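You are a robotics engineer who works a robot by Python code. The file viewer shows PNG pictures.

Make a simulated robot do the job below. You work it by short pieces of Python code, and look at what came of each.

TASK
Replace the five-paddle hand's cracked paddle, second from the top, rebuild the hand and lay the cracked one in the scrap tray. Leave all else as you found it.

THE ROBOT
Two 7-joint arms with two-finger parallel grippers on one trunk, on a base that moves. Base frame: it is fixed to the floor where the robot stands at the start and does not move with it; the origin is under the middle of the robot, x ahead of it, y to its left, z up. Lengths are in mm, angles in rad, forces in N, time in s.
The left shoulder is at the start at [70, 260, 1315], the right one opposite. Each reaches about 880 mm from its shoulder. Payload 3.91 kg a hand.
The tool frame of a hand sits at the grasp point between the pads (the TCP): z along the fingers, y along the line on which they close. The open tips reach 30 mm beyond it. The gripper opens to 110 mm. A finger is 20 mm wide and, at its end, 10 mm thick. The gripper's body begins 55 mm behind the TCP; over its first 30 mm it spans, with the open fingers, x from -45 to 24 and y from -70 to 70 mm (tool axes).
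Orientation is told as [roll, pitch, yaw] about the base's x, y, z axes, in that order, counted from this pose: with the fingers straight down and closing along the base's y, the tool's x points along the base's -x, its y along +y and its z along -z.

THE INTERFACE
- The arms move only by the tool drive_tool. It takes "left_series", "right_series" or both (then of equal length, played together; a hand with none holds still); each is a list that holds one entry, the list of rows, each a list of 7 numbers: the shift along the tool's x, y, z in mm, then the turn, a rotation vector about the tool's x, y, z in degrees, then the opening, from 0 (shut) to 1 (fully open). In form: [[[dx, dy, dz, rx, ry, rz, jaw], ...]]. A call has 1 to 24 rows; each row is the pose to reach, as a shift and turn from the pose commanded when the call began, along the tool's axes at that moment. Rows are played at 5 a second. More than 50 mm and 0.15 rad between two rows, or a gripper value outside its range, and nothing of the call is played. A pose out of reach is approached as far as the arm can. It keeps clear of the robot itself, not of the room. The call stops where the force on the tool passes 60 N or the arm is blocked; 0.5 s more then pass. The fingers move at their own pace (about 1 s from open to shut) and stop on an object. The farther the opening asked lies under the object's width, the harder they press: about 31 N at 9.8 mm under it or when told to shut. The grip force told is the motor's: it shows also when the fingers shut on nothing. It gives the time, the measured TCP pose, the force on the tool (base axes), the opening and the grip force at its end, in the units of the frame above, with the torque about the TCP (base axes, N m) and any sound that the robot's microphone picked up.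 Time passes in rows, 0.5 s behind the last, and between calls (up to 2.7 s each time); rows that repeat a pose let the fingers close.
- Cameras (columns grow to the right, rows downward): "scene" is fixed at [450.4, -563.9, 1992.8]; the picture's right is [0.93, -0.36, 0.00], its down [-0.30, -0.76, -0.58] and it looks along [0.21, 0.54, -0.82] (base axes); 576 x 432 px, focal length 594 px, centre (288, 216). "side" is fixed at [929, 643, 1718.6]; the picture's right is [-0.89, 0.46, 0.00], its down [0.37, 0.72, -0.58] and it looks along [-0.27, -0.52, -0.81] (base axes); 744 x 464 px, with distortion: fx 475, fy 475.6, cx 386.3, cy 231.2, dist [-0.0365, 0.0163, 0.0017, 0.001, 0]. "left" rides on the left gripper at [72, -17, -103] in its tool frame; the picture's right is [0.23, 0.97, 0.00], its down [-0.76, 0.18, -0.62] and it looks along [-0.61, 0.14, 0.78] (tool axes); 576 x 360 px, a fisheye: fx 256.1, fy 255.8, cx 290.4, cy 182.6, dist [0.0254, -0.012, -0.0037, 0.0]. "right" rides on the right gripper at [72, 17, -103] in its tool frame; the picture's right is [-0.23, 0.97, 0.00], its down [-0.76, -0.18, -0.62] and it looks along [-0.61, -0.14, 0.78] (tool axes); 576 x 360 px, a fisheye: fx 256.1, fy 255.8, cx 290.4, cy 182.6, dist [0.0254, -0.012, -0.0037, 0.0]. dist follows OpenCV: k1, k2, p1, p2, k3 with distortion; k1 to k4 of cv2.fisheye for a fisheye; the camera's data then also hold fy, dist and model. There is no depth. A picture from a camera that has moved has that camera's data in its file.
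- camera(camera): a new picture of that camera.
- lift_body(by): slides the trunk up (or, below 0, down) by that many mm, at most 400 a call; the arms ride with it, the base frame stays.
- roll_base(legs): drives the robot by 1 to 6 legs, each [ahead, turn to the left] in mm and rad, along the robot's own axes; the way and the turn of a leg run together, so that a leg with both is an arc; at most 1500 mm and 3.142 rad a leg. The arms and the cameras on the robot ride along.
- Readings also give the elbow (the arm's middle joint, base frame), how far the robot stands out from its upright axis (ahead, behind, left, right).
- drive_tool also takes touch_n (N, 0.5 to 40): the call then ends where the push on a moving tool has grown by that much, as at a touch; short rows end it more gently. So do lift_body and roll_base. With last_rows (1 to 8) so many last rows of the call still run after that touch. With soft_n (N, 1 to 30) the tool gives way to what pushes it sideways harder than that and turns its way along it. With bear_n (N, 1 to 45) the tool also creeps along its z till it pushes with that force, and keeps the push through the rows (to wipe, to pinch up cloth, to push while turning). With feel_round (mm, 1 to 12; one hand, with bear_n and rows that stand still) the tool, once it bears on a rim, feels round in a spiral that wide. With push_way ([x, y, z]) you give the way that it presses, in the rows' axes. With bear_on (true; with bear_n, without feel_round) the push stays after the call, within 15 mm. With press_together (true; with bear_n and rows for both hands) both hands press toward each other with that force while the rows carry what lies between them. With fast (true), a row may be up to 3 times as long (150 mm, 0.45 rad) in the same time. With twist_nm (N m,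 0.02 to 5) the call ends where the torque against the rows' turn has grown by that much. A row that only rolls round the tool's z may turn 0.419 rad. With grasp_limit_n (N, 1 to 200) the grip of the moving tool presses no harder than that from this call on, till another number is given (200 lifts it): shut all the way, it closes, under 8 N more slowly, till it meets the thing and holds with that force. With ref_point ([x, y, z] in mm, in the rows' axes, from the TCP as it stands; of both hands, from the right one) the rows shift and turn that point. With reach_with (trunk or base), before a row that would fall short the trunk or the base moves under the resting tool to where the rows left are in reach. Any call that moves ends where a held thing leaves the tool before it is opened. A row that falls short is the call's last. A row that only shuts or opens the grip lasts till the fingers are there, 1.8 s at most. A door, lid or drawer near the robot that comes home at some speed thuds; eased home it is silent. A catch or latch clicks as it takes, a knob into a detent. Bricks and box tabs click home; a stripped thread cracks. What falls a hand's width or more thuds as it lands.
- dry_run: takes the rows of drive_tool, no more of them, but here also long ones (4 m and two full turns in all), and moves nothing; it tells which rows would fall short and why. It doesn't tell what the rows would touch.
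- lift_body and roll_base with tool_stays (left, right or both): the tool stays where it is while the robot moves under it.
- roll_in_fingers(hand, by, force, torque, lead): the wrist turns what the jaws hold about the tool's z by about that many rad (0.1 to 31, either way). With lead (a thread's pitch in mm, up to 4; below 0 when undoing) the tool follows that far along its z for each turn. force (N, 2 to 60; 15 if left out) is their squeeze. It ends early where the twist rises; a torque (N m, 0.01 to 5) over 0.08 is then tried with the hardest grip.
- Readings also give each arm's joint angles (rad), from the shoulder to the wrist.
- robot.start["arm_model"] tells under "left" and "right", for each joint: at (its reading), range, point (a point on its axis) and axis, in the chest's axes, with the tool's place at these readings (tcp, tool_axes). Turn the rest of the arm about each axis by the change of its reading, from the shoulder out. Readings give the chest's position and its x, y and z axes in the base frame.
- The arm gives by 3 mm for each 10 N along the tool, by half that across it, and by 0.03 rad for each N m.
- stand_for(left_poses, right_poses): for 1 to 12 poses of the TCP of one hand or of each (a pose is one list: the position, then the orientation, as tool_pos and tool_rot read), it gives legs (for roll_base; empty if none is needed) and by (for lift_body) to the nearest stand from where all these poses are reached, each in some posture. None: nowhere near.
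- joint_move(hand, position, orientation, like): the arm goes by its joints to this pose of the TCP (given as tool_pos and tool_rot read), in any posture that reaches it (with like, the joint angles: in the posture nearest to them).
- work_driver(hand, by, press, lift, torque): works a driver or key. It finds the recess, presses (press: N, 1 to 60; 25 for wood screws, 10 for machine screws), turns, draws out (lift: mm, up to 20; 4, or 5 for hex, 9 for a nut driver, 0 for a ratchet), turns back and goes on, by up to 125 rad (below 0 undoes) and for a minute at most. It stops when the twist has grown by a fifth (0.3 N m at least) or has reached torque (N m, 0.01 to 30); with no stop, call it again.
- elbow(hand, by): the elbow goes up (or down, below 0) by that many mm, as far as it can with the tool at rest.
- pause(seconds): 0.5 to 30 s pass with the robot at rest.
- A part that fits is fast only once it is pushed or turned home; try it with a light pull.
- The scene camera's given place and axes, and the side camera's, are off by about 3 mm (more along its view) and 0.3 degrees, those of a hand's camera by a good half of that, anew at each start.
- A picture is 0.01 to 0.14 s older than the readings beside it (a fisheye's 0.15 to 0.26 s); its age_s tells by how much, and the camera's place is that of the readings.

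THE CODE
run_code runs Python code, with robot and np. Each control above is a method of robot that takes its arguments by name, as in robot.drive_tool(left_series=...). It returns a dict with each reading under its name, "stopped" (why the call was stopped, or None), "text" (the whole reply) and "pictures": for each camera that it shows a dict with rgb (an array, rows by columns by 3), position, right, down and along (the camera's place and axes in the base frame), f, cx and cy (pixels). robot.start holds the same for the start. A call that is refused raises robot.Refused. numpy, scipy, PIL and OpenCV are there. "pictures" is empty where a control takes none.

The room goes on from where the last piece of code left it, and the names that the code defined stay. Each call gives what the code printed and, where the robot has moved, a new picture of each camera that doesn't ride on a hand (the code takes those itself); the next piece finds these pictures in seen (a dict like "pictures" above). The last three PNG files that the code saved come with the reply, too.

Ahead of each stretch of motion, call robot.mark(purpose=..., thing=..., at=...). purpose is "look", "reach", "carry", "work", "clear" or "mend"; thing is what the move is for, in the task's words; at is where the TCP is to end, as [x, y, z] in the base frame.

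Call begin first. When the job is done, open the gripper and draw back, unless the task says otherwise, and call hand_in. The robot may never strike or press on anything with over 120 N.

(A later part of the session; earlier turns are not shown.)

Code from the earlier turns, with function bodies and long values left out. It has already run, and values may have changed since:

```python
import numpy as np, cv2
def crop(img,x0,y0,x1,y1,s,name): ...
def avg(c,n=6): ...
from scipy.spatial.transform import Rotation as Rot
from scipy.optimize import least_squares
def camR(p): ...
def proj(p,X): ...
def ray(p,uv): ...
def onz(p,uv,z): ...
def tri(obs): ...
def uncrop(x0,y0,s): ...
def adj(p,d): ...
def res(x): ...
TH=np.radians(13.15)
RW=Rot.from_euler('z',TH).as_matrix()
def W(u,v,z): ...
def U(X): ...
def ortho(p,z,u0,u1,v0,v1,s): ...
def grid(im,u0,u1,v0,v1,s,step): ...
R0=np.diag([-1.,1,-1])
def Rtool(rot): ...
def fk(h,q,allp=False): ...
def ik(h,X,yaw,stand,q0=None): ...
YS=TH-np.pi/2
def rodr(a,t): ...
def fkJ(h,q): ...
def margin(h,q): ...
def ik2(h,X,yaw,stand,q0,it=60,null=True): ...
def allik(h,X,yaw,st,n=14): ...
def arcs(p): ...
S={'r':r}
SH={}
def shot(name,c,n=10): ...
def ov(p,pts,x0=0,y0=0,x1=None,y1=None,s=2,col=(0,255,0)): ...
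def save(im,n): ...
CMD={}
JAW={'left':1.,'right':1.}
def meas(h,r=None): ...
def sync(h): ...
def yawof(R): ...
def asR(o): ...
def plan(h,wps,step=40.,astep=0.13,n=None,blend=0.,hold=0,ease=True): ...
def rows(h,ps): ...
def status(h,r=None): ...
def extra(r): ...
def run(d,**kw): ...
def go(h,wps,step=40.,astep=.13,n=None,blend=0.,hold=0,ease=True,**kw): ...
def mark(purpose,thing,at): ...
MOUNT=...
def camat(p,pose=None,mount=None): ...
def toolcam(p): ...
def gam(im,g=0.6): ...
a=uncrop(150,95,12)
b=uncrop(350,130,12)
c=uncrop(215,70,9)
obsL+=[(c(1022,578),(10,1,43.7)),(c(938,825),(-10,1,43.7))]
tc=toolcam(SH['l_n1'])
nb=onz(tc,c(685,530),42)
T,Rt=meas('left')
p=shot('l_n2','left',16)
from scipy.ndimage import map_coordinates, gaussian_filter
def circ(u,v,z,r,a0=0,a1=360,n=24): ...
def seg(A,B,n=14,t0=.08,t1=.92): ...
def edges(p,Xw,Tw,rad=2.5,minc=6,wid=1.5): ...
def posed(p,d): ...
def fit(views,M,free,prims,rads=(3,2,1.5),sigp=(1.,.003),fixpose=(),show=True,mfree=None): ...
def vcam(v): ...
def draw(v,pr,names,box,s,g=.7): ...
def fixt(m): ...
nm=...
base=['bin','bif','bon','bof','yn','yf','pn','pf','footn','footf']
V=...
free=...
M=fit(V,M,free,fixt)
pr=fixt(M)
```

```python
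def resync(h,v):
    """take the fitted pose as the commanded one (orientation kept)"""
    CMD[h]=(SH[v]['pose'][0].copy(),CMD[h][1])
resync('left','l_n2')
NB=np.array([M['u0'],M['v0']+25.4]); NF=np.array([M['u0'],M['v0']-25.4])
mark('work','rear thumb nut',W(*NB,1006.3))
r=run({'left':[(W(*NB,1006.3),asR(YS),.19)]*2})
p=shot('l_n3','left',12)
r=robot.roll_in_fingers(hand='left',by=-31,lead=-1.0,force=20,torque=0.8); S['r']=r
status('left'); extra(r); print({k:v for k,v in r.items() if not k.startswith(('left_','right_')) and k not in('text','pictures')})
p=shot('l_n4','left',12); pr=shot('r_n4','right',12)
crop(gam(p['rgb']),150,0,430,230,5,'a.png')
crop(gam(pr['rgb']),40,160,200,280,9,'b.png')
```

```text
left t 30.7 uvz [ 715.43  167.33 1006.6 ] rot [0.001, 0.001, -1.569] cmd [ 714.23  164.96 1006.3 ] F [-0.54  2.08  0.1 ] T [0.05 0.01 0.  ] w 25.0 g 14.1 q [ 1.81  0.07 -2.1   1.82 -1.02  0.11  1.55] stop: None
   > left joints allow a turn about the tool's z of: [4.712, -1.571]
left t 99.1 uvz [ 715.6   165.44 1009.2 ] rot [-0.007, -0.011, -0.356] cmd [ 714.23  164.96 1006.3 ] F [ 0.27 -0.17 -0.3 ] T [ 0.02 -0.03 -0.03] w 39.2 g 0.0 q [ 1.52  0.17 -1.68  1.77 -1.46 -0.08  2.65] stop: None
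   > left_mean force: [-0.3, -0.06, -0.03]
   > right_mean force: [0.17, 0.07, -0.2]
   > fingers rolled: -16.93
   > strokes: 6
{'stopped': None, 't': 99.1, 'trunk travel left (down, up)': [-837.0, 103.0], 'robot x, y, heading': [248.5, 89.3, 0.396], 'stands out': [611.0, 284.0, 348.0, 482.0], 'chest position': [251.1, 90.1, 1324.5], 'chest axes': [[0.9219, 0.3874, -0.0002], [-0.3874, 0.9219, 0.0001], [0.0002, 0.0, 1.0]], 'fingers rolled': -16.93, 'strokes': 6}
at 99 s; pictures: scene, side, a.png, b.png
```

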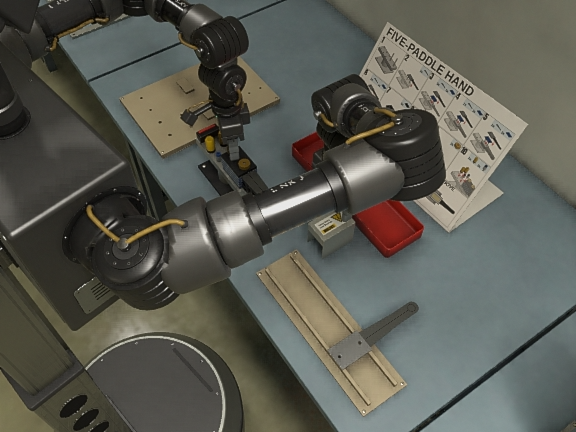

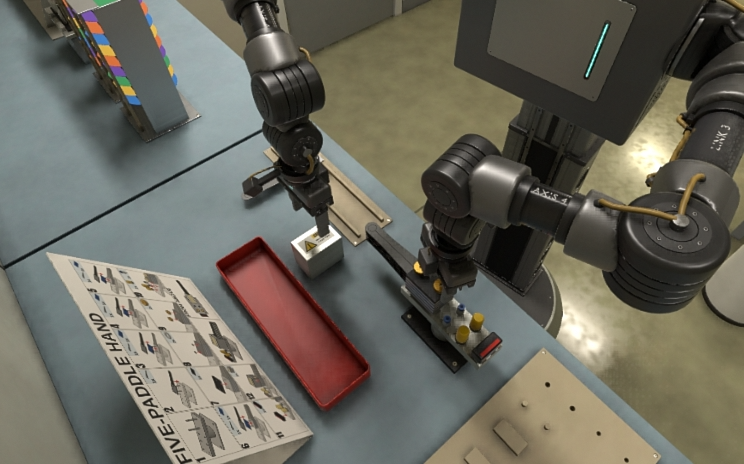

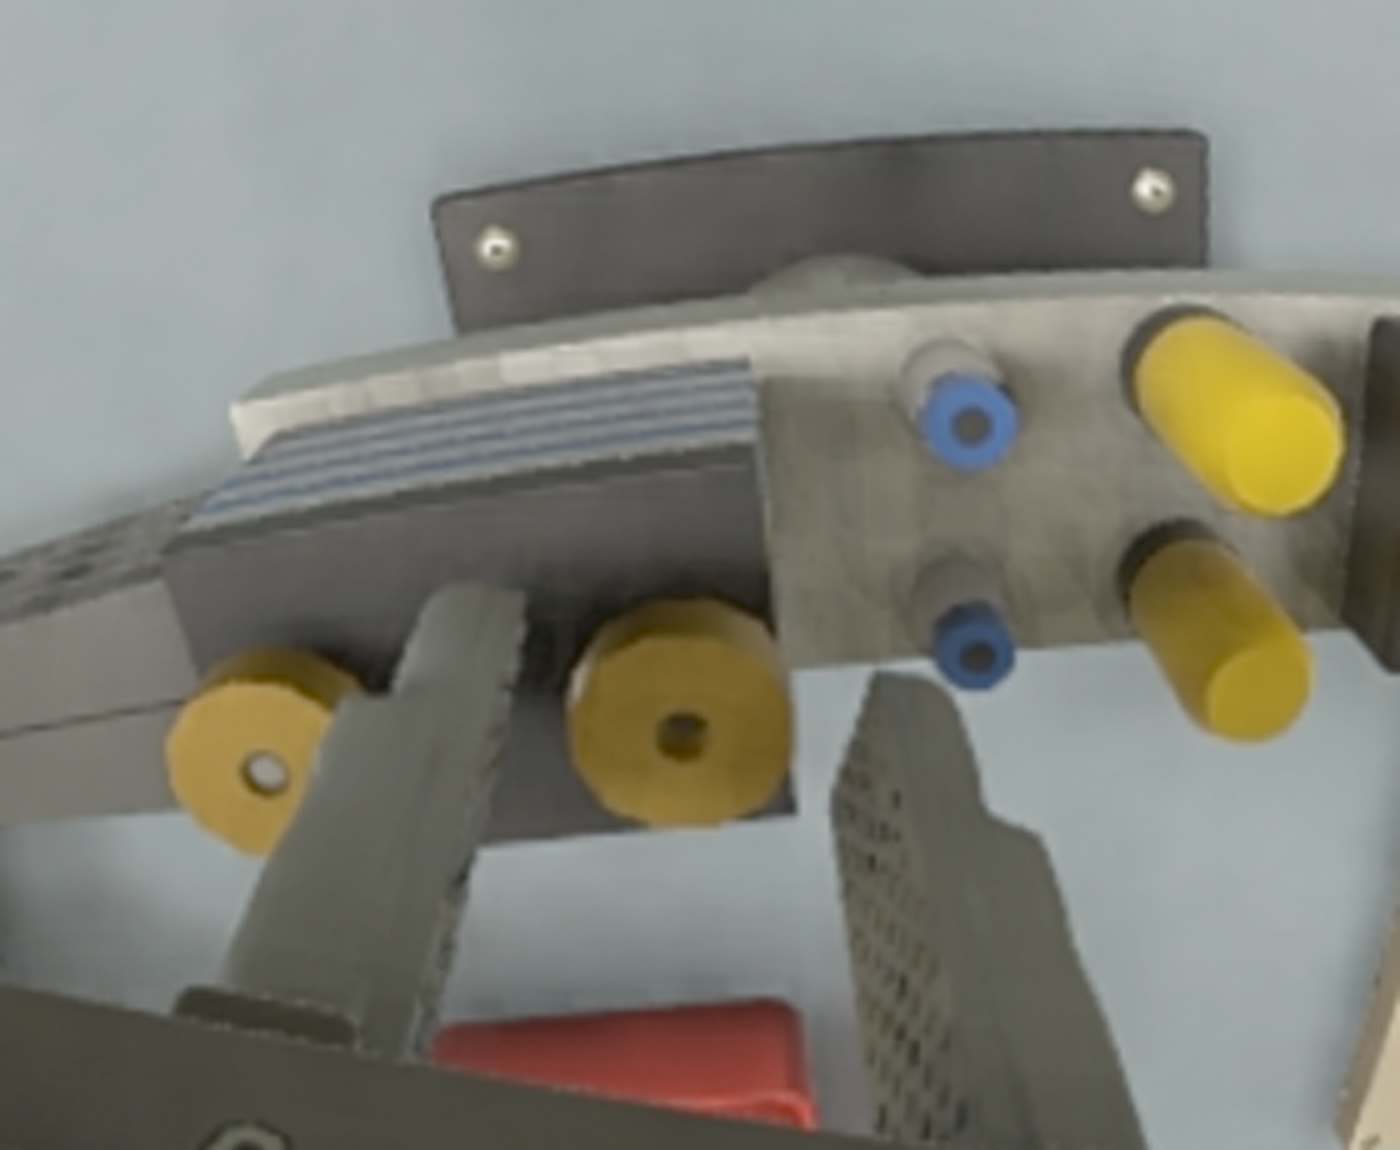

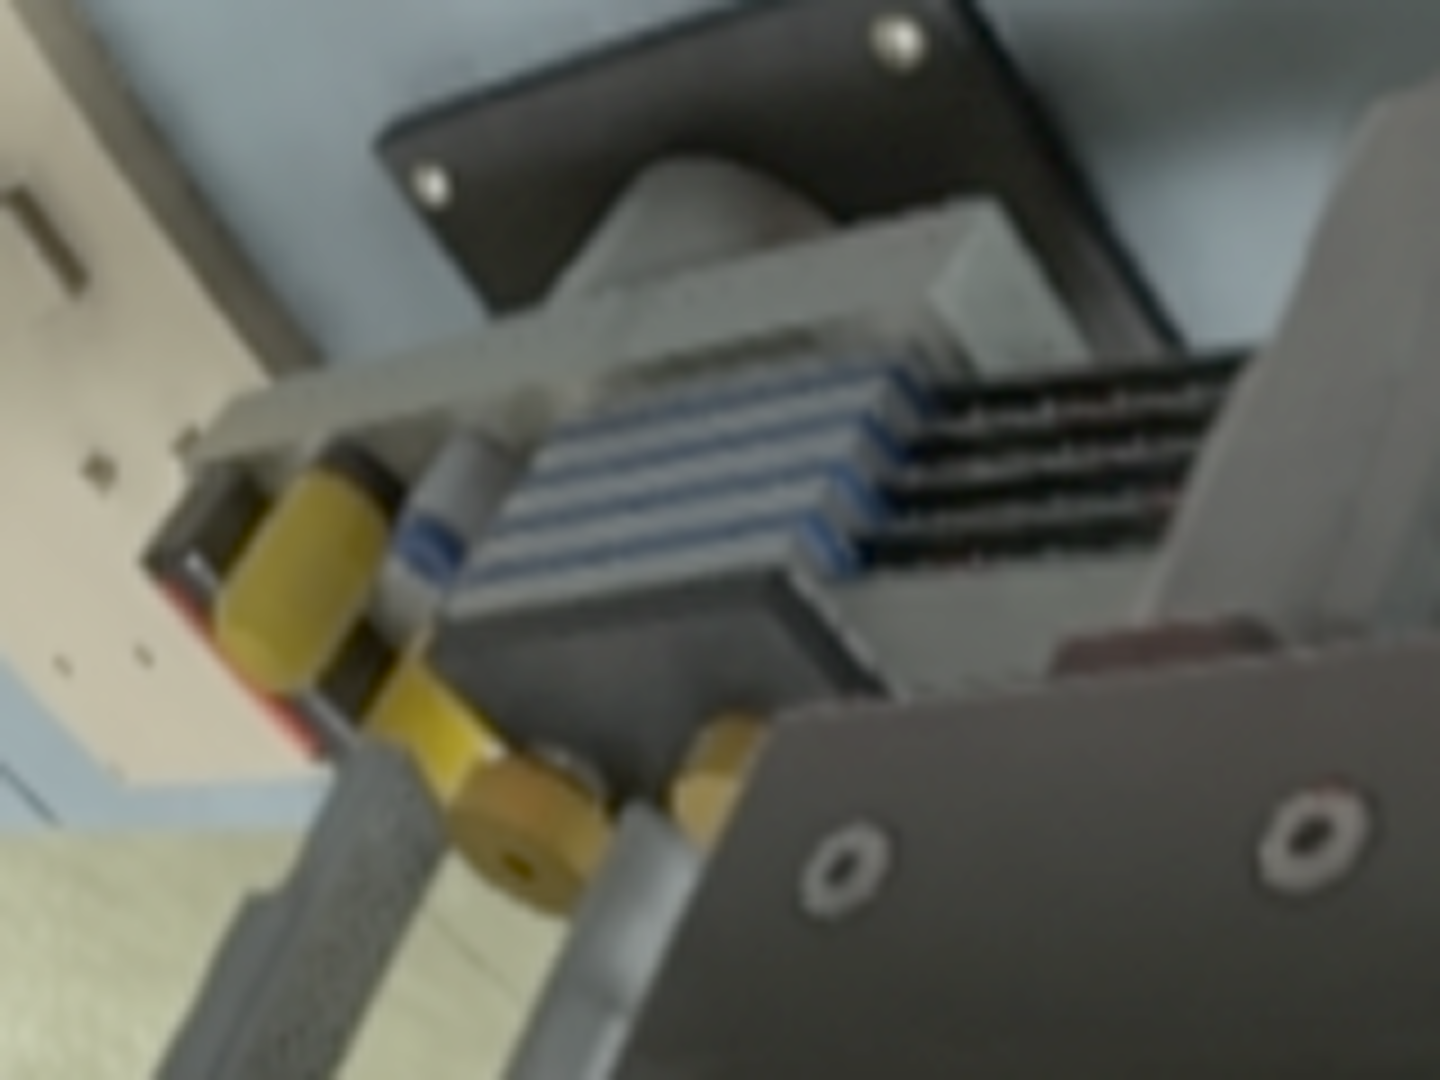

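```python
print(r['text'])
m3=fit({'l_n3':base+['cb','clb','ct2','nutB']},M,{},fixt)
def fixt2(m):
    o=fixt(m); u,v=m['u0'],m['v0']
    o['cln']=seg((u-m['ca'],v-37,m['cz']-m['ct']),(u-m['ca'],v+37,m['cz']-m['ct']))
    o['nutB']=circ(u+m['nBu'],v+25.4+m['nBv'],m['nz']+m['rise'],m['nr'],-110,110,24)
    o['holeB']=circ(u+m['nBu'],v+25.4+m['nBv'],m['nz']+m['rise'],3.,n=16)
    o['nutFh']=circ(u,v-25.4,m['nz'],m['nr'],180,340,16)
    o['footn']=seg((u-m['fw'],v+0,850),(u-m['fw'],v+115,850),20)
    return o
M['rise']=3.
nm=['bin','bif','pf','cn','cln','cb','nutB','holeB','nutFh']
m4=fit({'l_n4':nm},M,{'rise':5},fixt2,rads=(3,2,1.5))
save(draw('l_n4',fixt2(m4),nm,(170,30,400,190),6),'a.png')
```

```text
t: 99.1
left_tool_pos: [659.2, 323.9, 1009.2]
left_tool_rot: [-0.007, -0.011, -0.126]
left_wrist_force: [0.3, -0.1, -0.3]
left_mean force: [-0.3, -0.06, -0.03]
left_ft_torque: [0.03, -0.02, -0.03]
left_grip_width: 39.2
left_grasp_force: 0.0
left_joint angles: [1.522, 0.166, -1.677, 1.768, -1.456, -0.079, 2.646]
left_elbow: [549.5, 535.6, 1305.9]
right_tool_pos: [807.9, 89.6, 1019.9]
right_tool_rot: [-0.003, -0.002, -2.908]
right_wrist_force: [0.4, 0.7, -0.2]
right_mean force: [0.17, 0.07, -0.2]
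right_ft_torque: [0.02, -0.01, -0.03]
right_grip_width: 72.4
right_grasp_force: 0.1
right_joint angles: [1.787, 0.468, -2.091, 1.812, -1.117, 0.093, -0.091]
right_elbow: [790.4, -125.3, 1388.2]
trunk travel left (down, up): [-837.0, 103.0]
robot x, y, heading: [248.5, 89.3, 0.396]
stands out: [611.0, 284.0, 348.0, 482.0]
chest position: [251.1, 90.1, 1324.5]
chest axes: [[0.9219, 0.3874, -0.0002], [-0.3874, 0.9219, 0.0001], [0.0002, 0.0, 1.0]]
fingers rolled: -16.93
strokes: 6
l_n3 tool [ 714.29  166.05 1006.23] rot [0.0015, -0.0004, -1.5666] d [-1.14 -1.28 -0.37] bin:20/0.13 bif:20/0.11 bon:11/0.33 bof:12/0.18 yn:10/0.49 yf:9/0.49 pn:14/0.14 pf:14/0.11 footn:18/0.13 footf:17/0.09 cb:5/0.32 clb:14/0.16 ct2:4/0.09 nutB:36/0.25
l_n4 tool [ 714.77  165.06 1008.89] rot [-0.0095, -0.0126, -0.3538] d [-0.84 -0.38 -0.31] bin:20/0.13 bif:20/0.13 pf:11/0.14 cn:14/0.32 cln:14/0.12 cb:13/0.68 nutB:23/0.55 holeB:16/0.32 nutFh:16/0.22
{'rise': 2.633}
at 99 s; pictures: a.png
```

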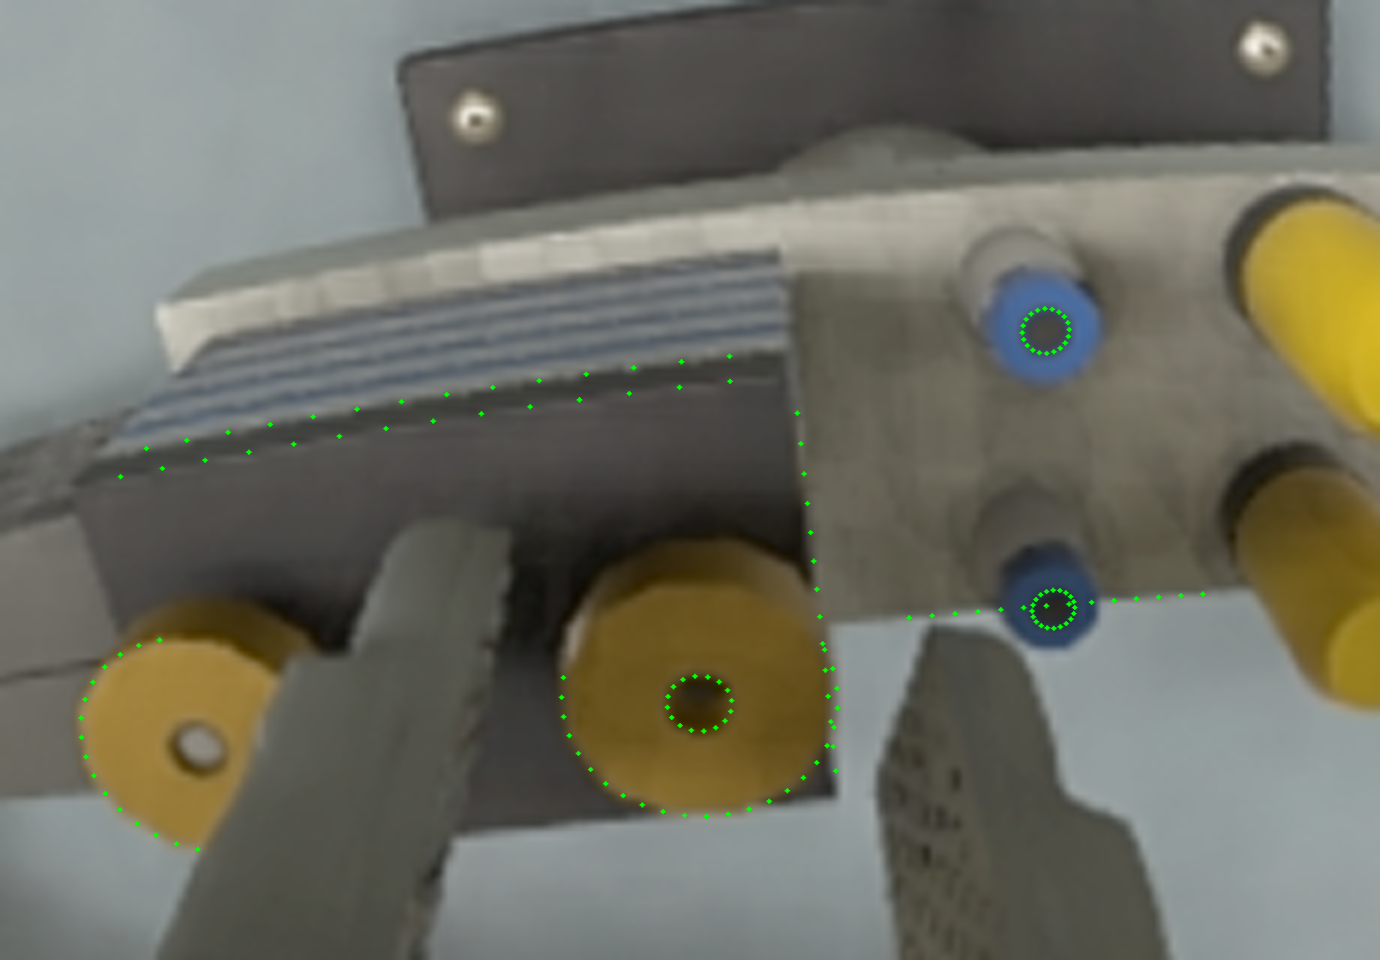

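```python
import time; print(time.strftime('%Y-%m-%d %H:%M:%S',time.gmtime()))
def roll(h,**kw):
    r=robot.roll_in_fingers(hand=h,**kw); S['r']=r; status(h); extra(r); return r
tot={'B':-16.93}
r=roll('left',by=-31,lead=-1.0,force=15); tot['B']+=r['fingers rolled']
p=shot('l_n5','left',12); pr=shot('r_n5','right',12)
crop(gam(p['rgb']),150,0,430,230,5,'a.png')
crop(gam(pr['rgb']),40,160,200,280,9,'b.png')
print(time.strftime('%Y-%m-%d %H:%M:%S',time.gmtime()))
```

```text
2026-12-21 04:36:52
left t 152.5 uvz [ 714.42  165.2  1016.1 ] rot [0.0, -0.012, -0.346] cmd [ 714.23  164.96 1006.3 ] F [-0.18  0.56 -1.2 ] T [-0.    0.03  0.  ] w 24.9 g 13.5 q [ 1.57  0.15 -1.76  1.78 -1.38 -0.05  2.68] stop: it has come off its thread and is still held
   > fingers rolled: -12.566
   > strokes: 5
   > stopped: it has come off its thread and is still held
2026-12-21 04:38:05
at 153 s; pictures: scene, side, a.png, b.png
```

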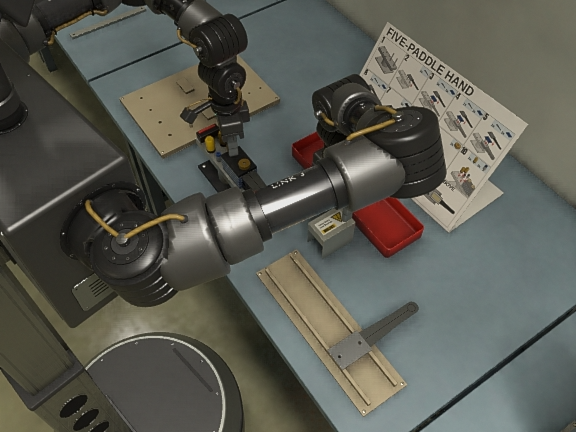

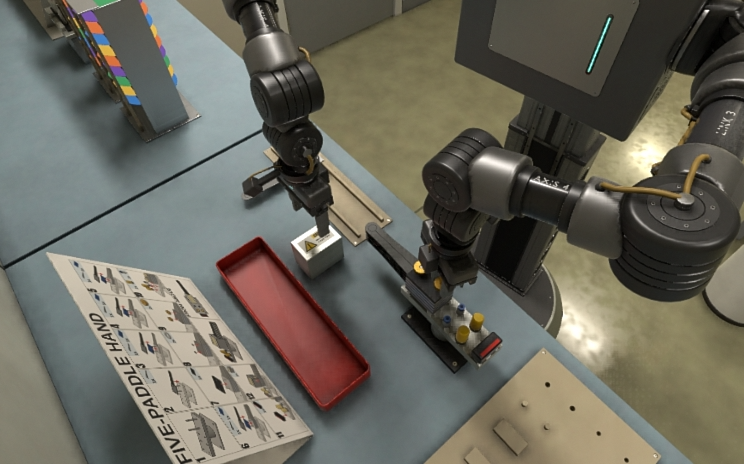

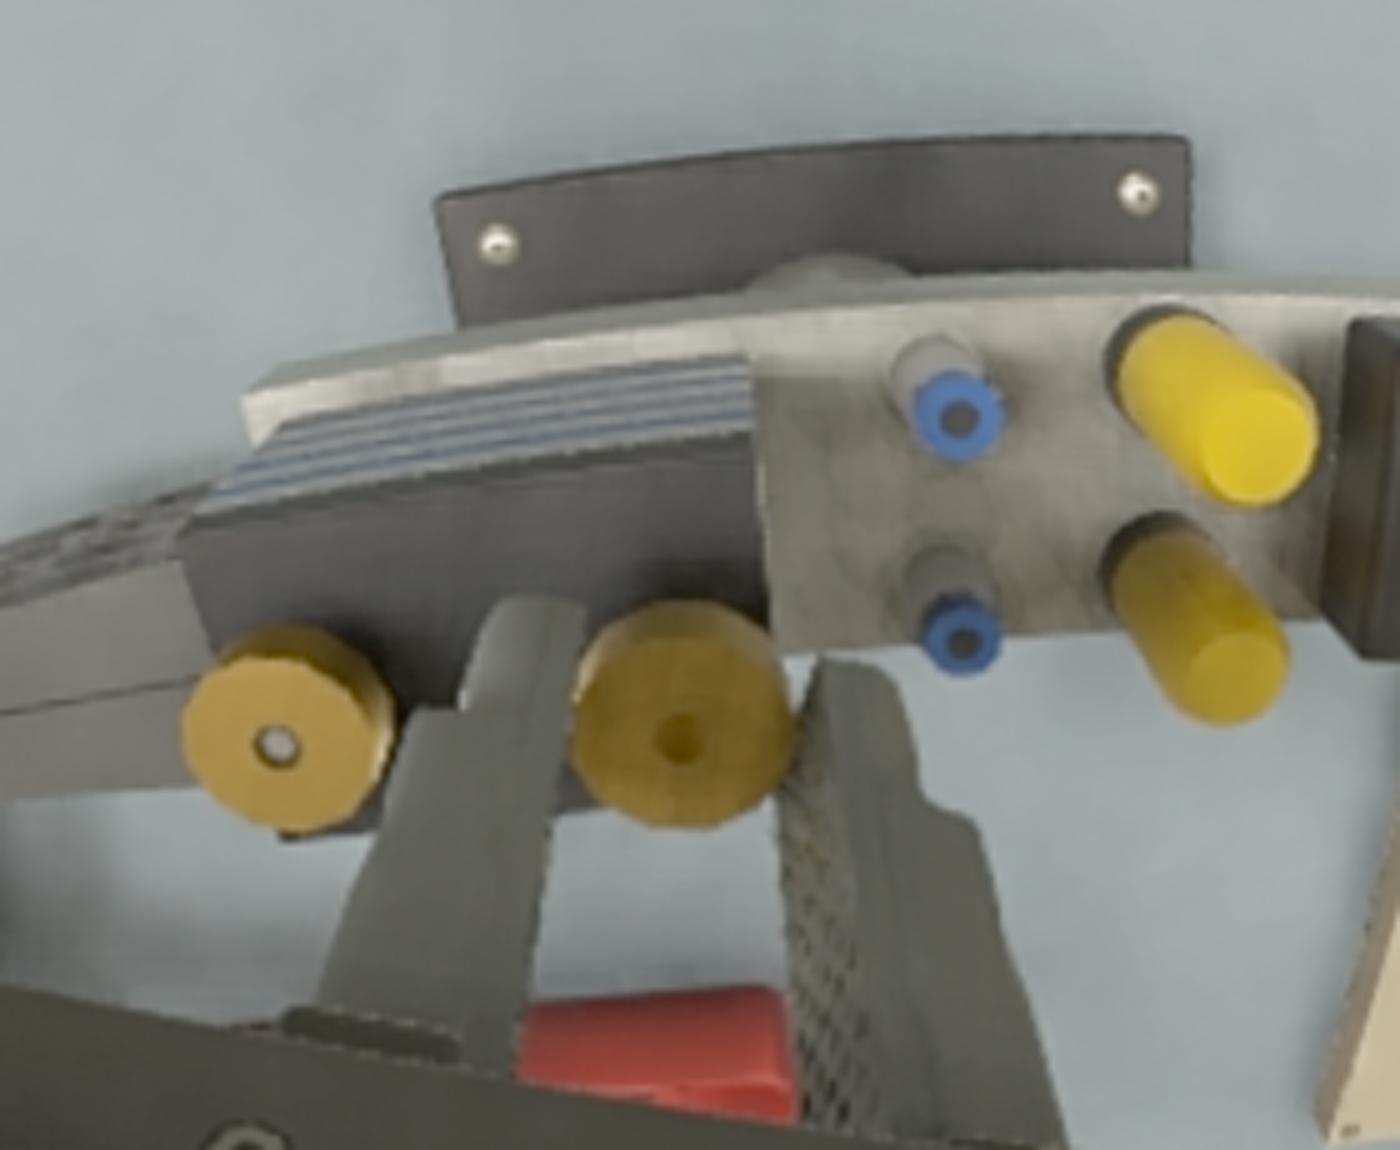

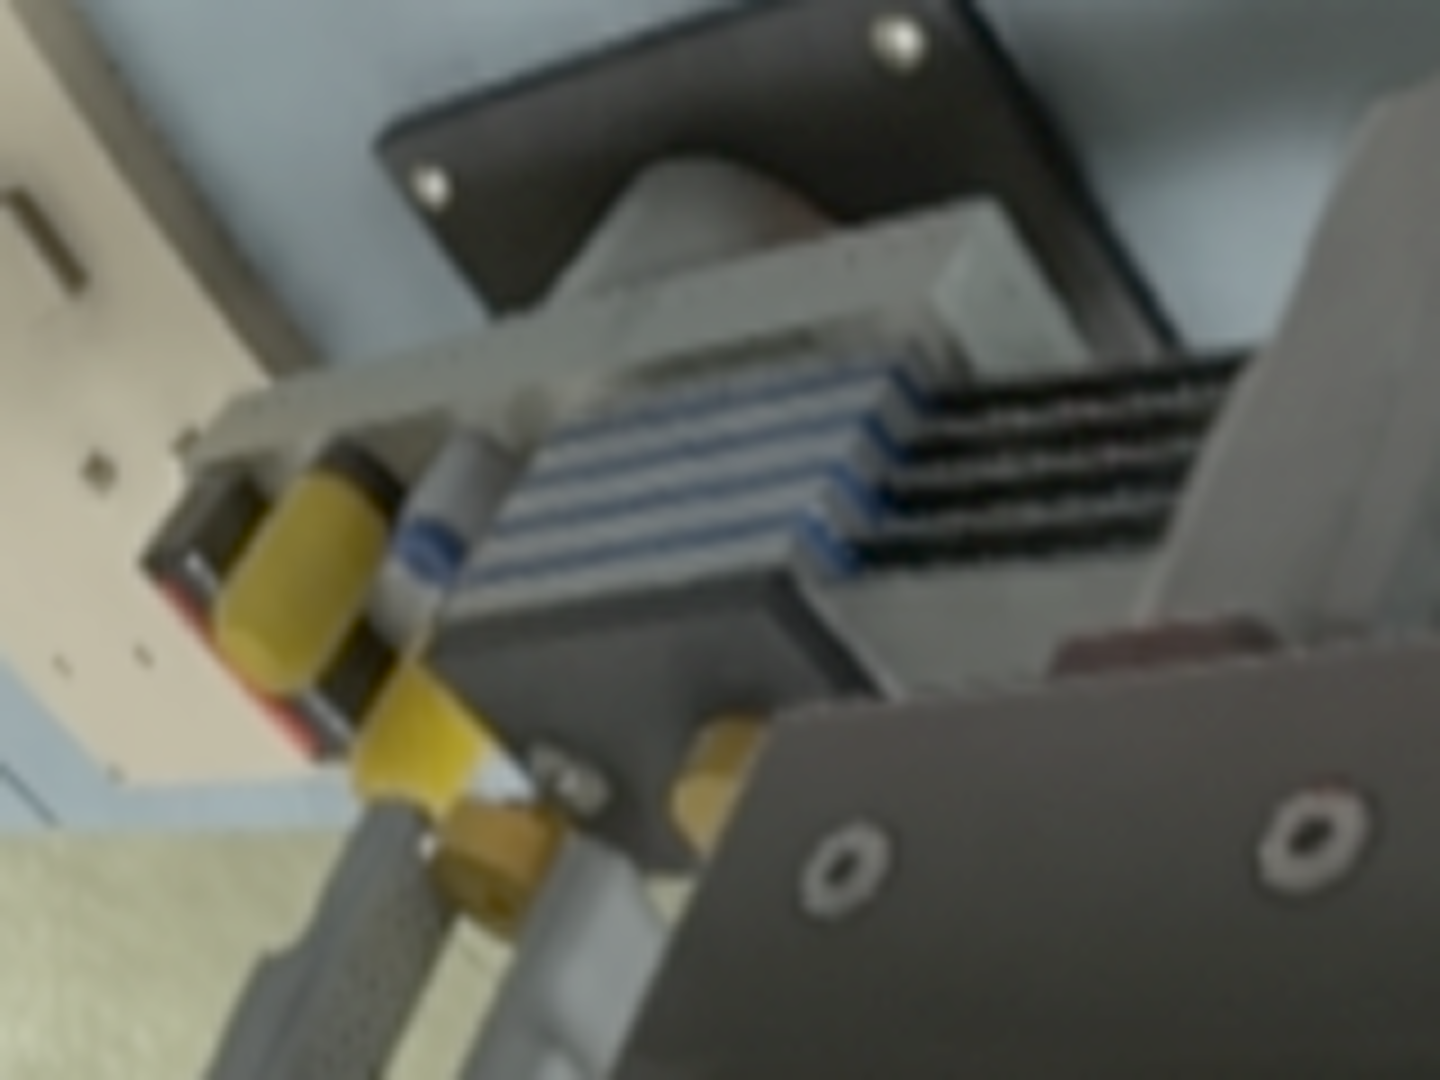

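```python
def sync_v(h):
    T,R=meas(h); CMD[h]=(T,asR(yawof(R)))
sync_v('left'); JAW['left']=.19
y0=yawof(CMD['left'][1]); T0=CMD['left'][0]
NBP=np.array([712.,488.]); NFP=np.array([712.,538.])
mark('carry','rear thumb nut',W(*NBP,900))
r=go('left',[(T0+[0,0,14],y0,.19,8),(T0+[0,0,32],y0,.19,20),(W(713,330,1045),y0-.7,.19),(W(712,470,975),YS,.19),(W(*NBP,940),YS,.19,30),(W(*NBP,912),YS,.19,18)],blend=.8)
p=shot('l_n6','left',12); pr=shot('r_n6','right',12); sdp=shot('sd6','side',3)
crop(gam(p['rgb']),100,0,480,230,4,'a.png')
crop(gam(pr['rgb']),40,160,200,280,9,'b.png')
crop(sdp['rgb'],390,245,480,325,12,'c.png')
```

```text
left t 156.4 uvz [712.13 488.6  909.8 ] rot [0.012, -0.001, -1.571] cmd [712. 488. 912.] F [-0.17  0.14  0.1 ] T [0.03 0.02 0.02] w 24.9 g 13.1 q [ 1.52  0.75 -2.13  1.55 -0.97 -0.04  0.64] stop: None
   > left joints allow a turn about the tool's z of: [3.665, -2.443]
at 156 s; pictures: scene, side, a.png, b.png, c.png
```

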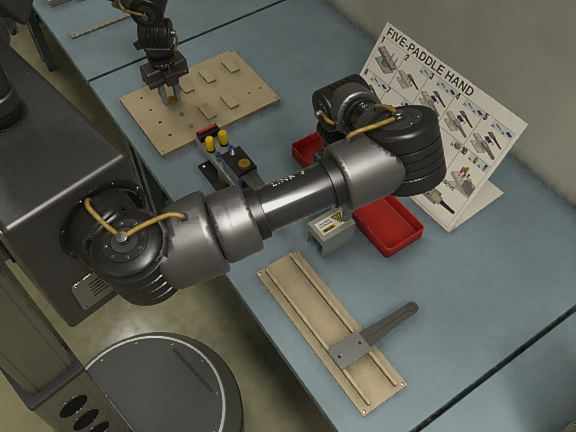

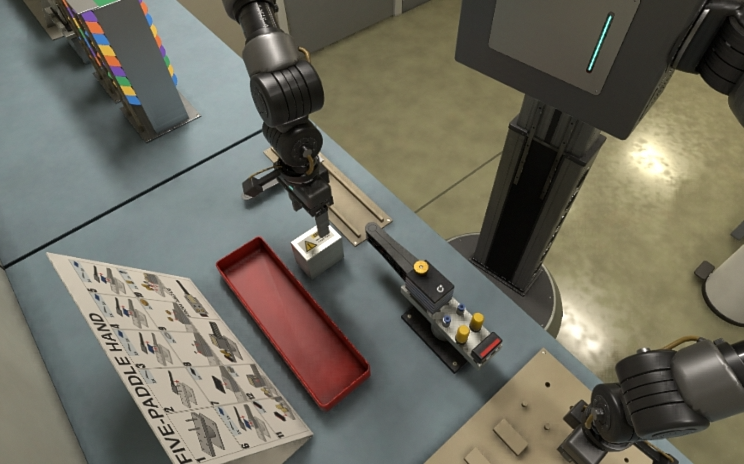

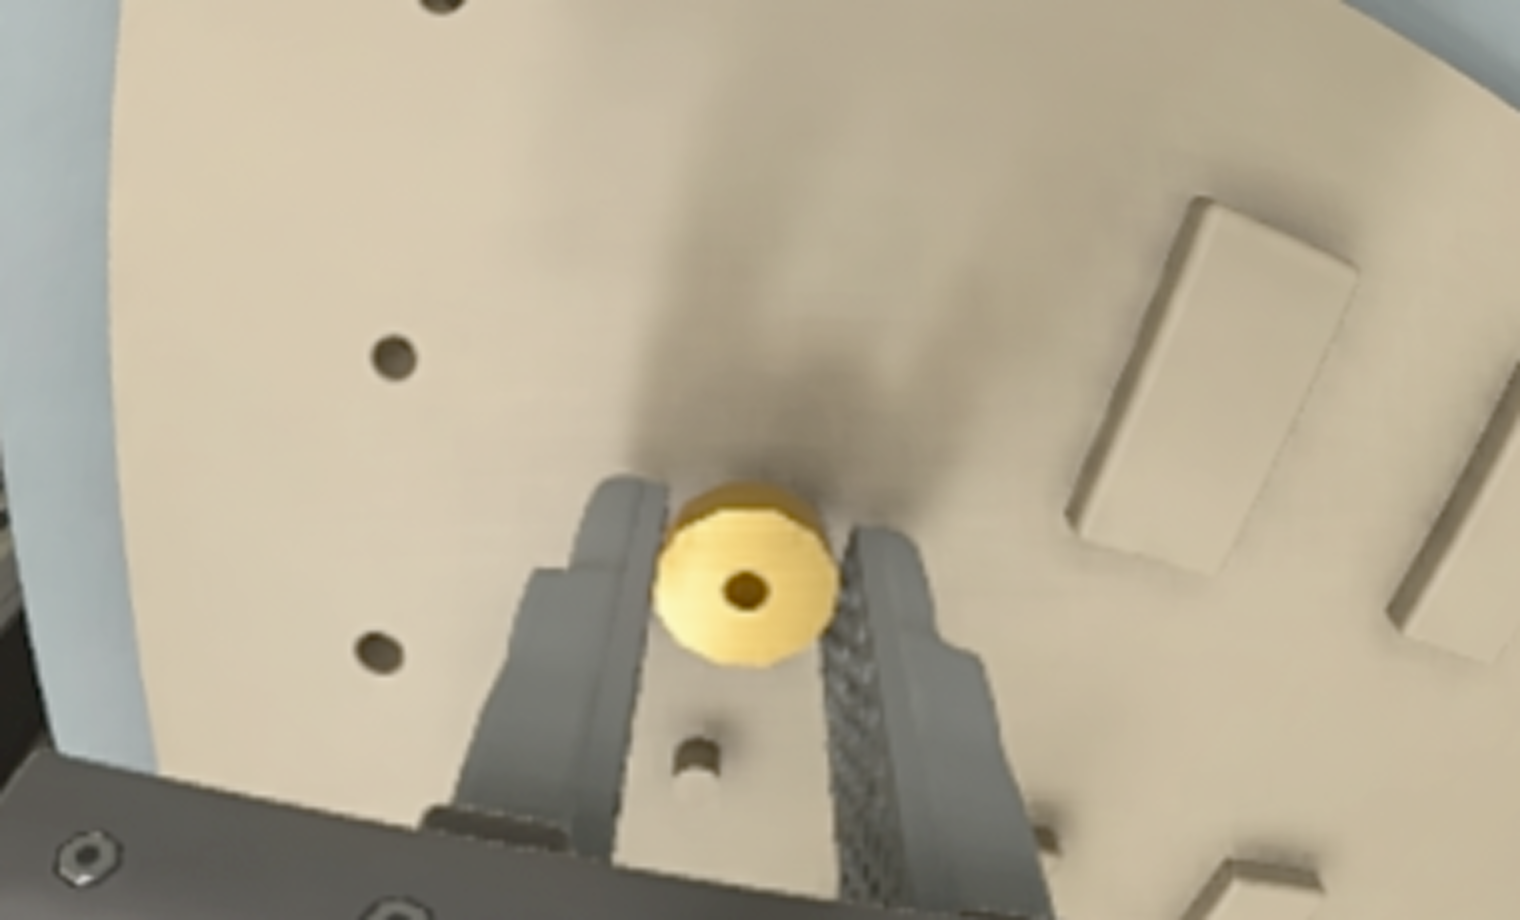

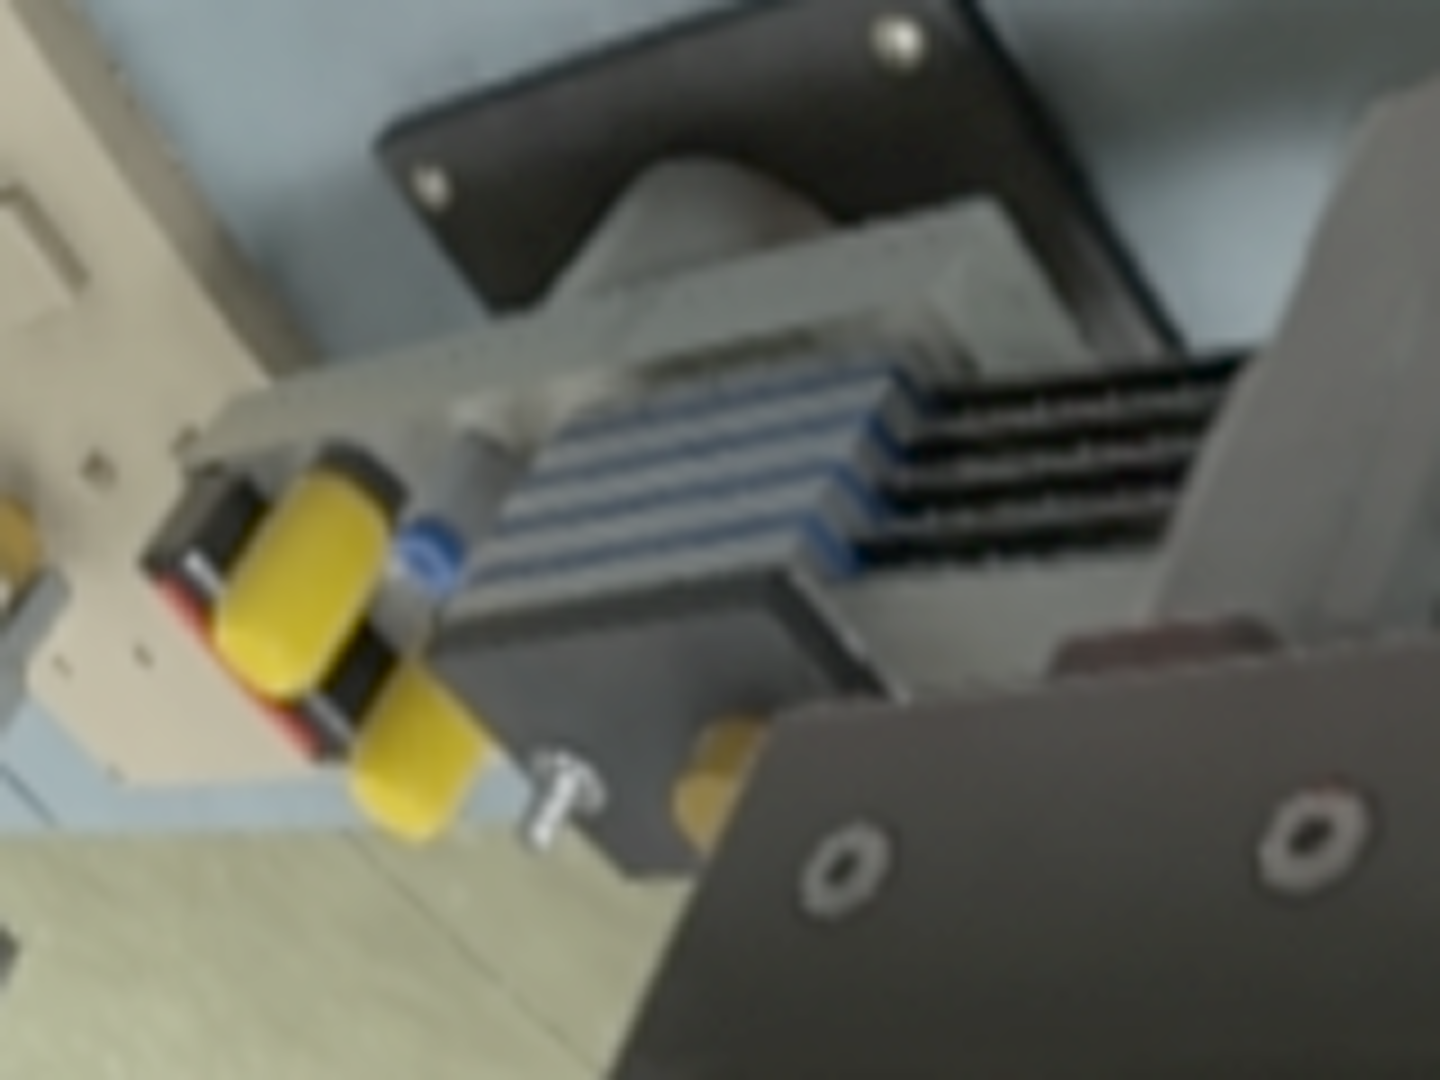

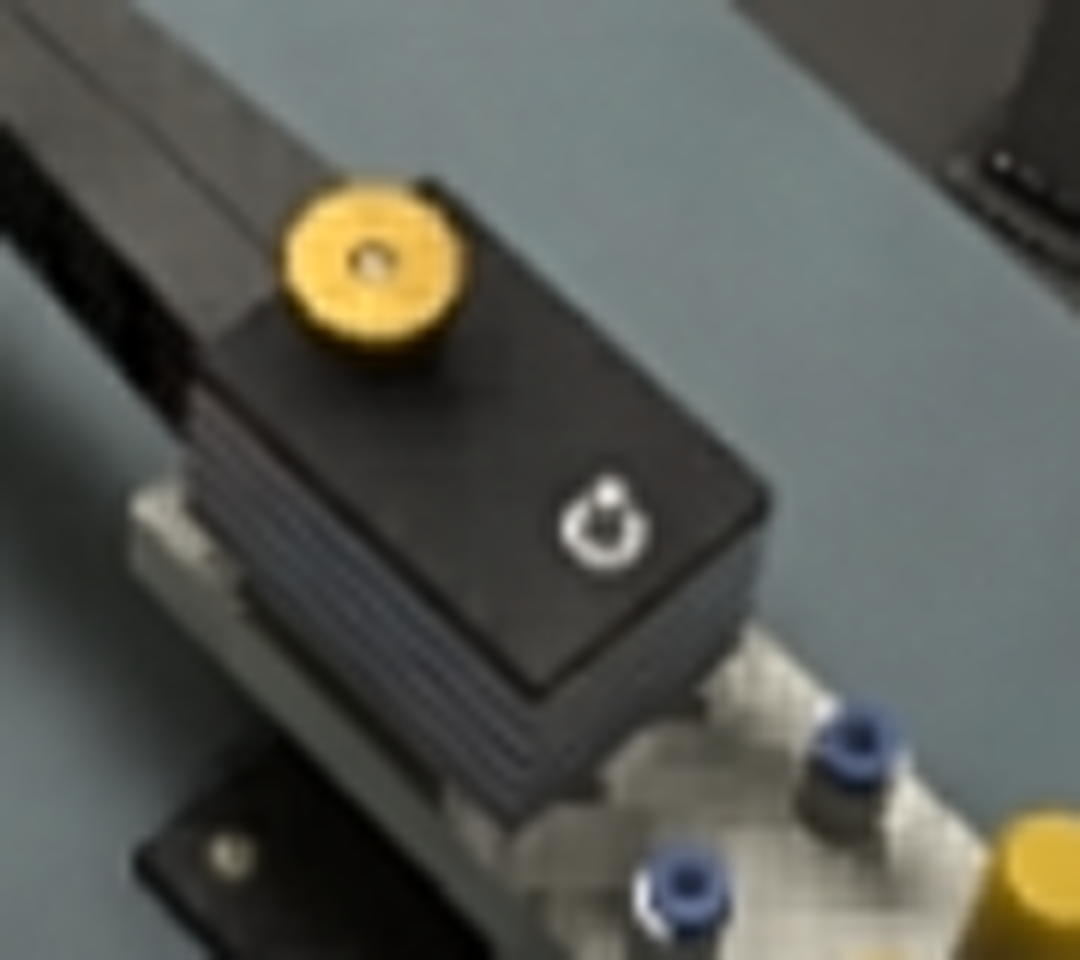

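```python
sync('left')
r=go('left',[(W(*NBP,893),YS,.19)],step=3,ease=False,touch_n=2.5)
p=shot('l_n7','left',12)
crop(gam(p['rgb']),100,0,480,230,4,'a.png')
```

```text
left t 157.9 uvz [713.36 485.95 901.1 ] rot [0.006, -0.008, -1.572] cmd [712. 488. 893.] F [-0.12 -1.41  0.8 ] T [-0.02 -0.06  0.  ] w 24.9 g 13.7 q [ 1.5   0.74 -2.13  1.54 -0.96 -0.03  0.63] stop: stopped in row 5 (left hand): the force on the tool changed by as much as was asked; the commanded pose now lies on the row's line, as far along as the tool got
   > left joints allow a turn about the tool's z of: [3.665, -2.443]
   > stopped in row 5 (left hand): the force on the tool changed by as much as was asked; the commanded pose now lies on the row's line, as far along as the tool got
at 158 s; pictures: scene, side, a.png
```

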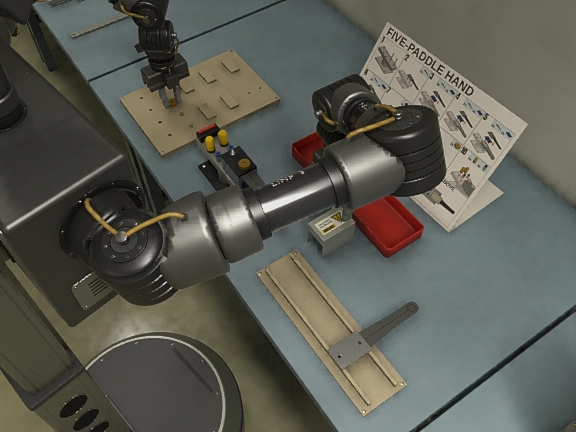

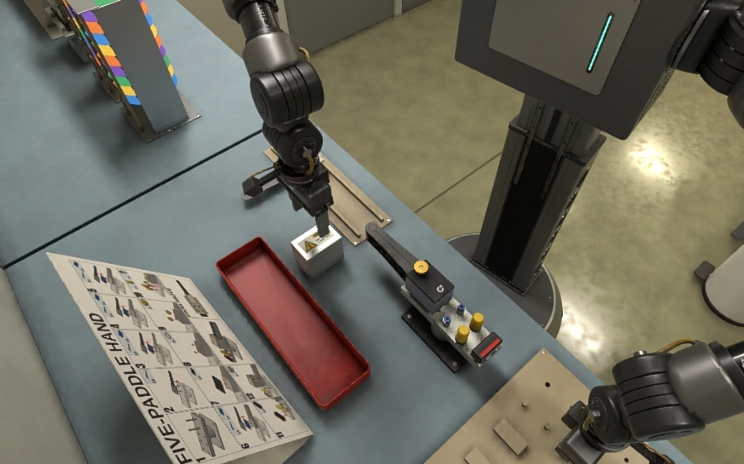

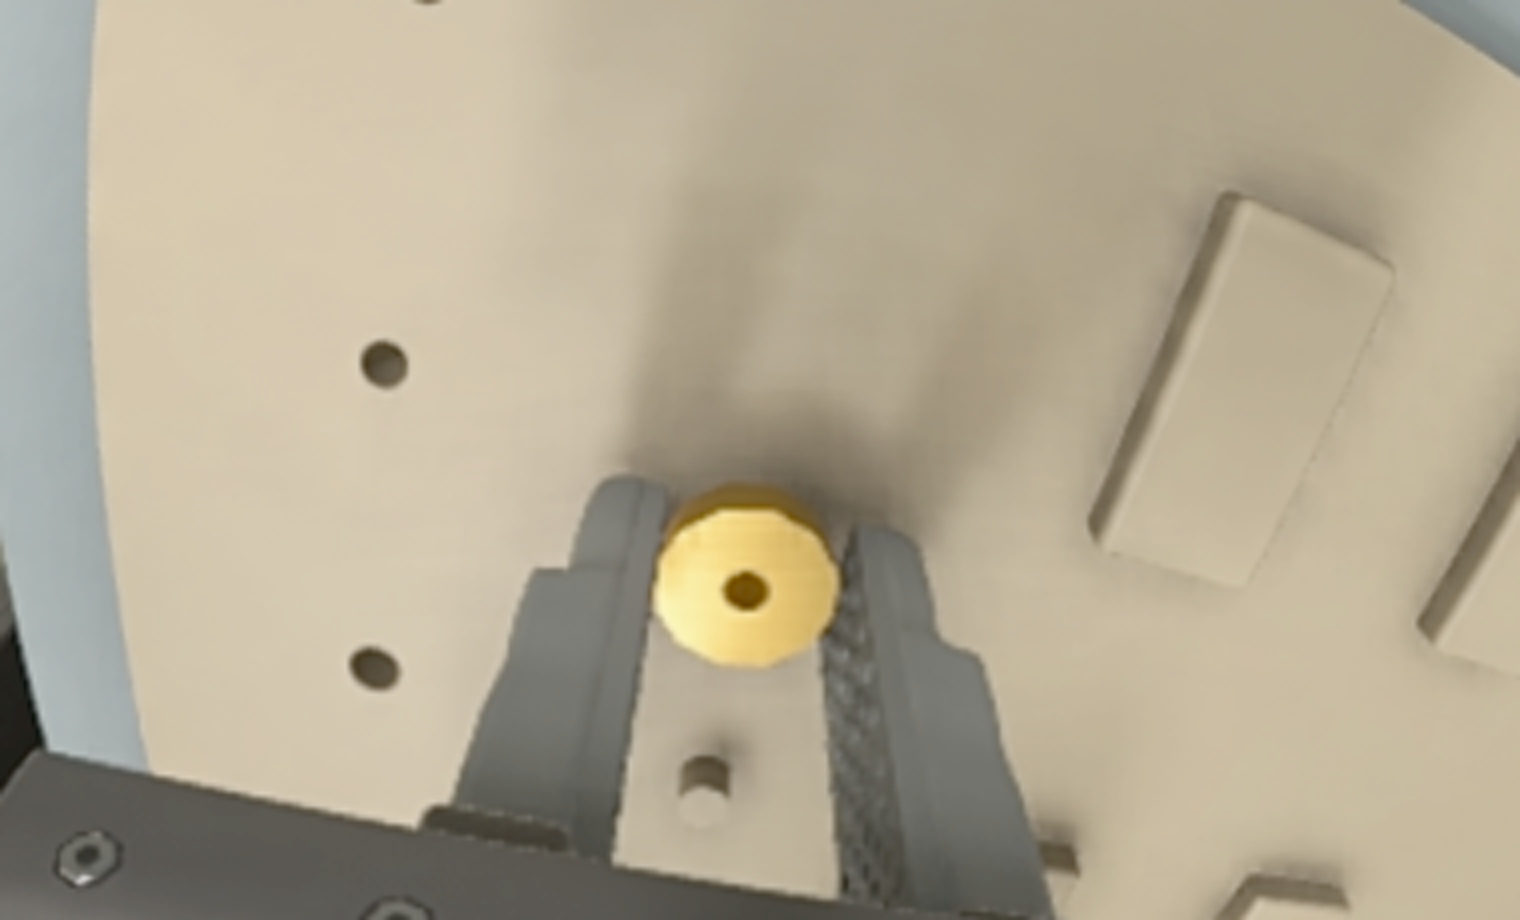

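```python
def avgR(Rs): return Rot.from_matrix(Rs).mean().as_matrix()
T,R=meas('left'); NB_rest=T.copy(); CMD['left']=(T,avgR([R,asR(YS)]))
mark('clear','rear thumb nut',T+[0,0,40])
r=run({'left':[(T,CMD['left'][1],.34),(T+[0,0,3],CMD['left'][1],.34),(T+[0,0,20],CMD['left'][1],.34)]})
p=shot('l_n8','left',10)
mark('reach','front thumb nut',W(*NF,1006))
r=go('left',[(W(712,470,975),YS,.34),(W(713,330,1050),YS,.34),(W(714,140,1052),YS,.34),(W(*NF,1040),YS,.34,20),(W(*NF,1022),YS,.34,15)],blend=.8)
p=shot('l_f1','left',12)
def fixt3(m):
    o=fixt(m); return o
nm=base+['cn','cf','cb','clb','nutF']
fit({'l_f1':['bin','bif','footn','cb','clb','nutF']},M,{},fixt,rads=(4,3,1.5))
save(draw('l_f1',fixt(M),nm,(210,0,390,200),7),'a.png')
crop(gam(SH['l_n8']['rgb']),100,0,480,230,4,'b.png')
```

```text
left t 159.6 uvz [713.13 485.39 921.3 ] rot [-0.001, -0.003, -1.572] cmd [713.36 485.95 921.1 ] F [ 0.31  0.44 -0.4 ] T [-0.    0.03 -0.03] w 37.3 g 0.0 q [ 1.54  0.75 -2.11  1.57 -1.01 -0.02  0.65] stop: None
   > left joints allow a turn about the tool's z of: [3.665, -2.443]
left t 162.8 uvz [ 713.68  115.46 1024.6 ] rot [-0.001, -0.001, -1.572] cmd [ 714.23  114.16 1022.  ] F [-0.22 -0.05  0.6 ] T [ 0.01  0.01 -0.01] w 37.3 g 0.1 q [ 1.7  -0.01 -1.93  1.73 -1.19  0.07  1.55] stop: None
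   > left joints allow a turn about the tool's z of: [4.712, -1.396]
l_f1 tool [ 712.06  114.82 1024.82] rot [-0.0011, 0.0006, -1.5725] d [-1.62 -0.65  0.22] bin:0/0.00 bif:0/0.00 footn:8/0.12 cb:14/0.44 clb:14/0.44 nutF:36/0.18
at 163 s; pictures: scene, side, a.png, b.png
```

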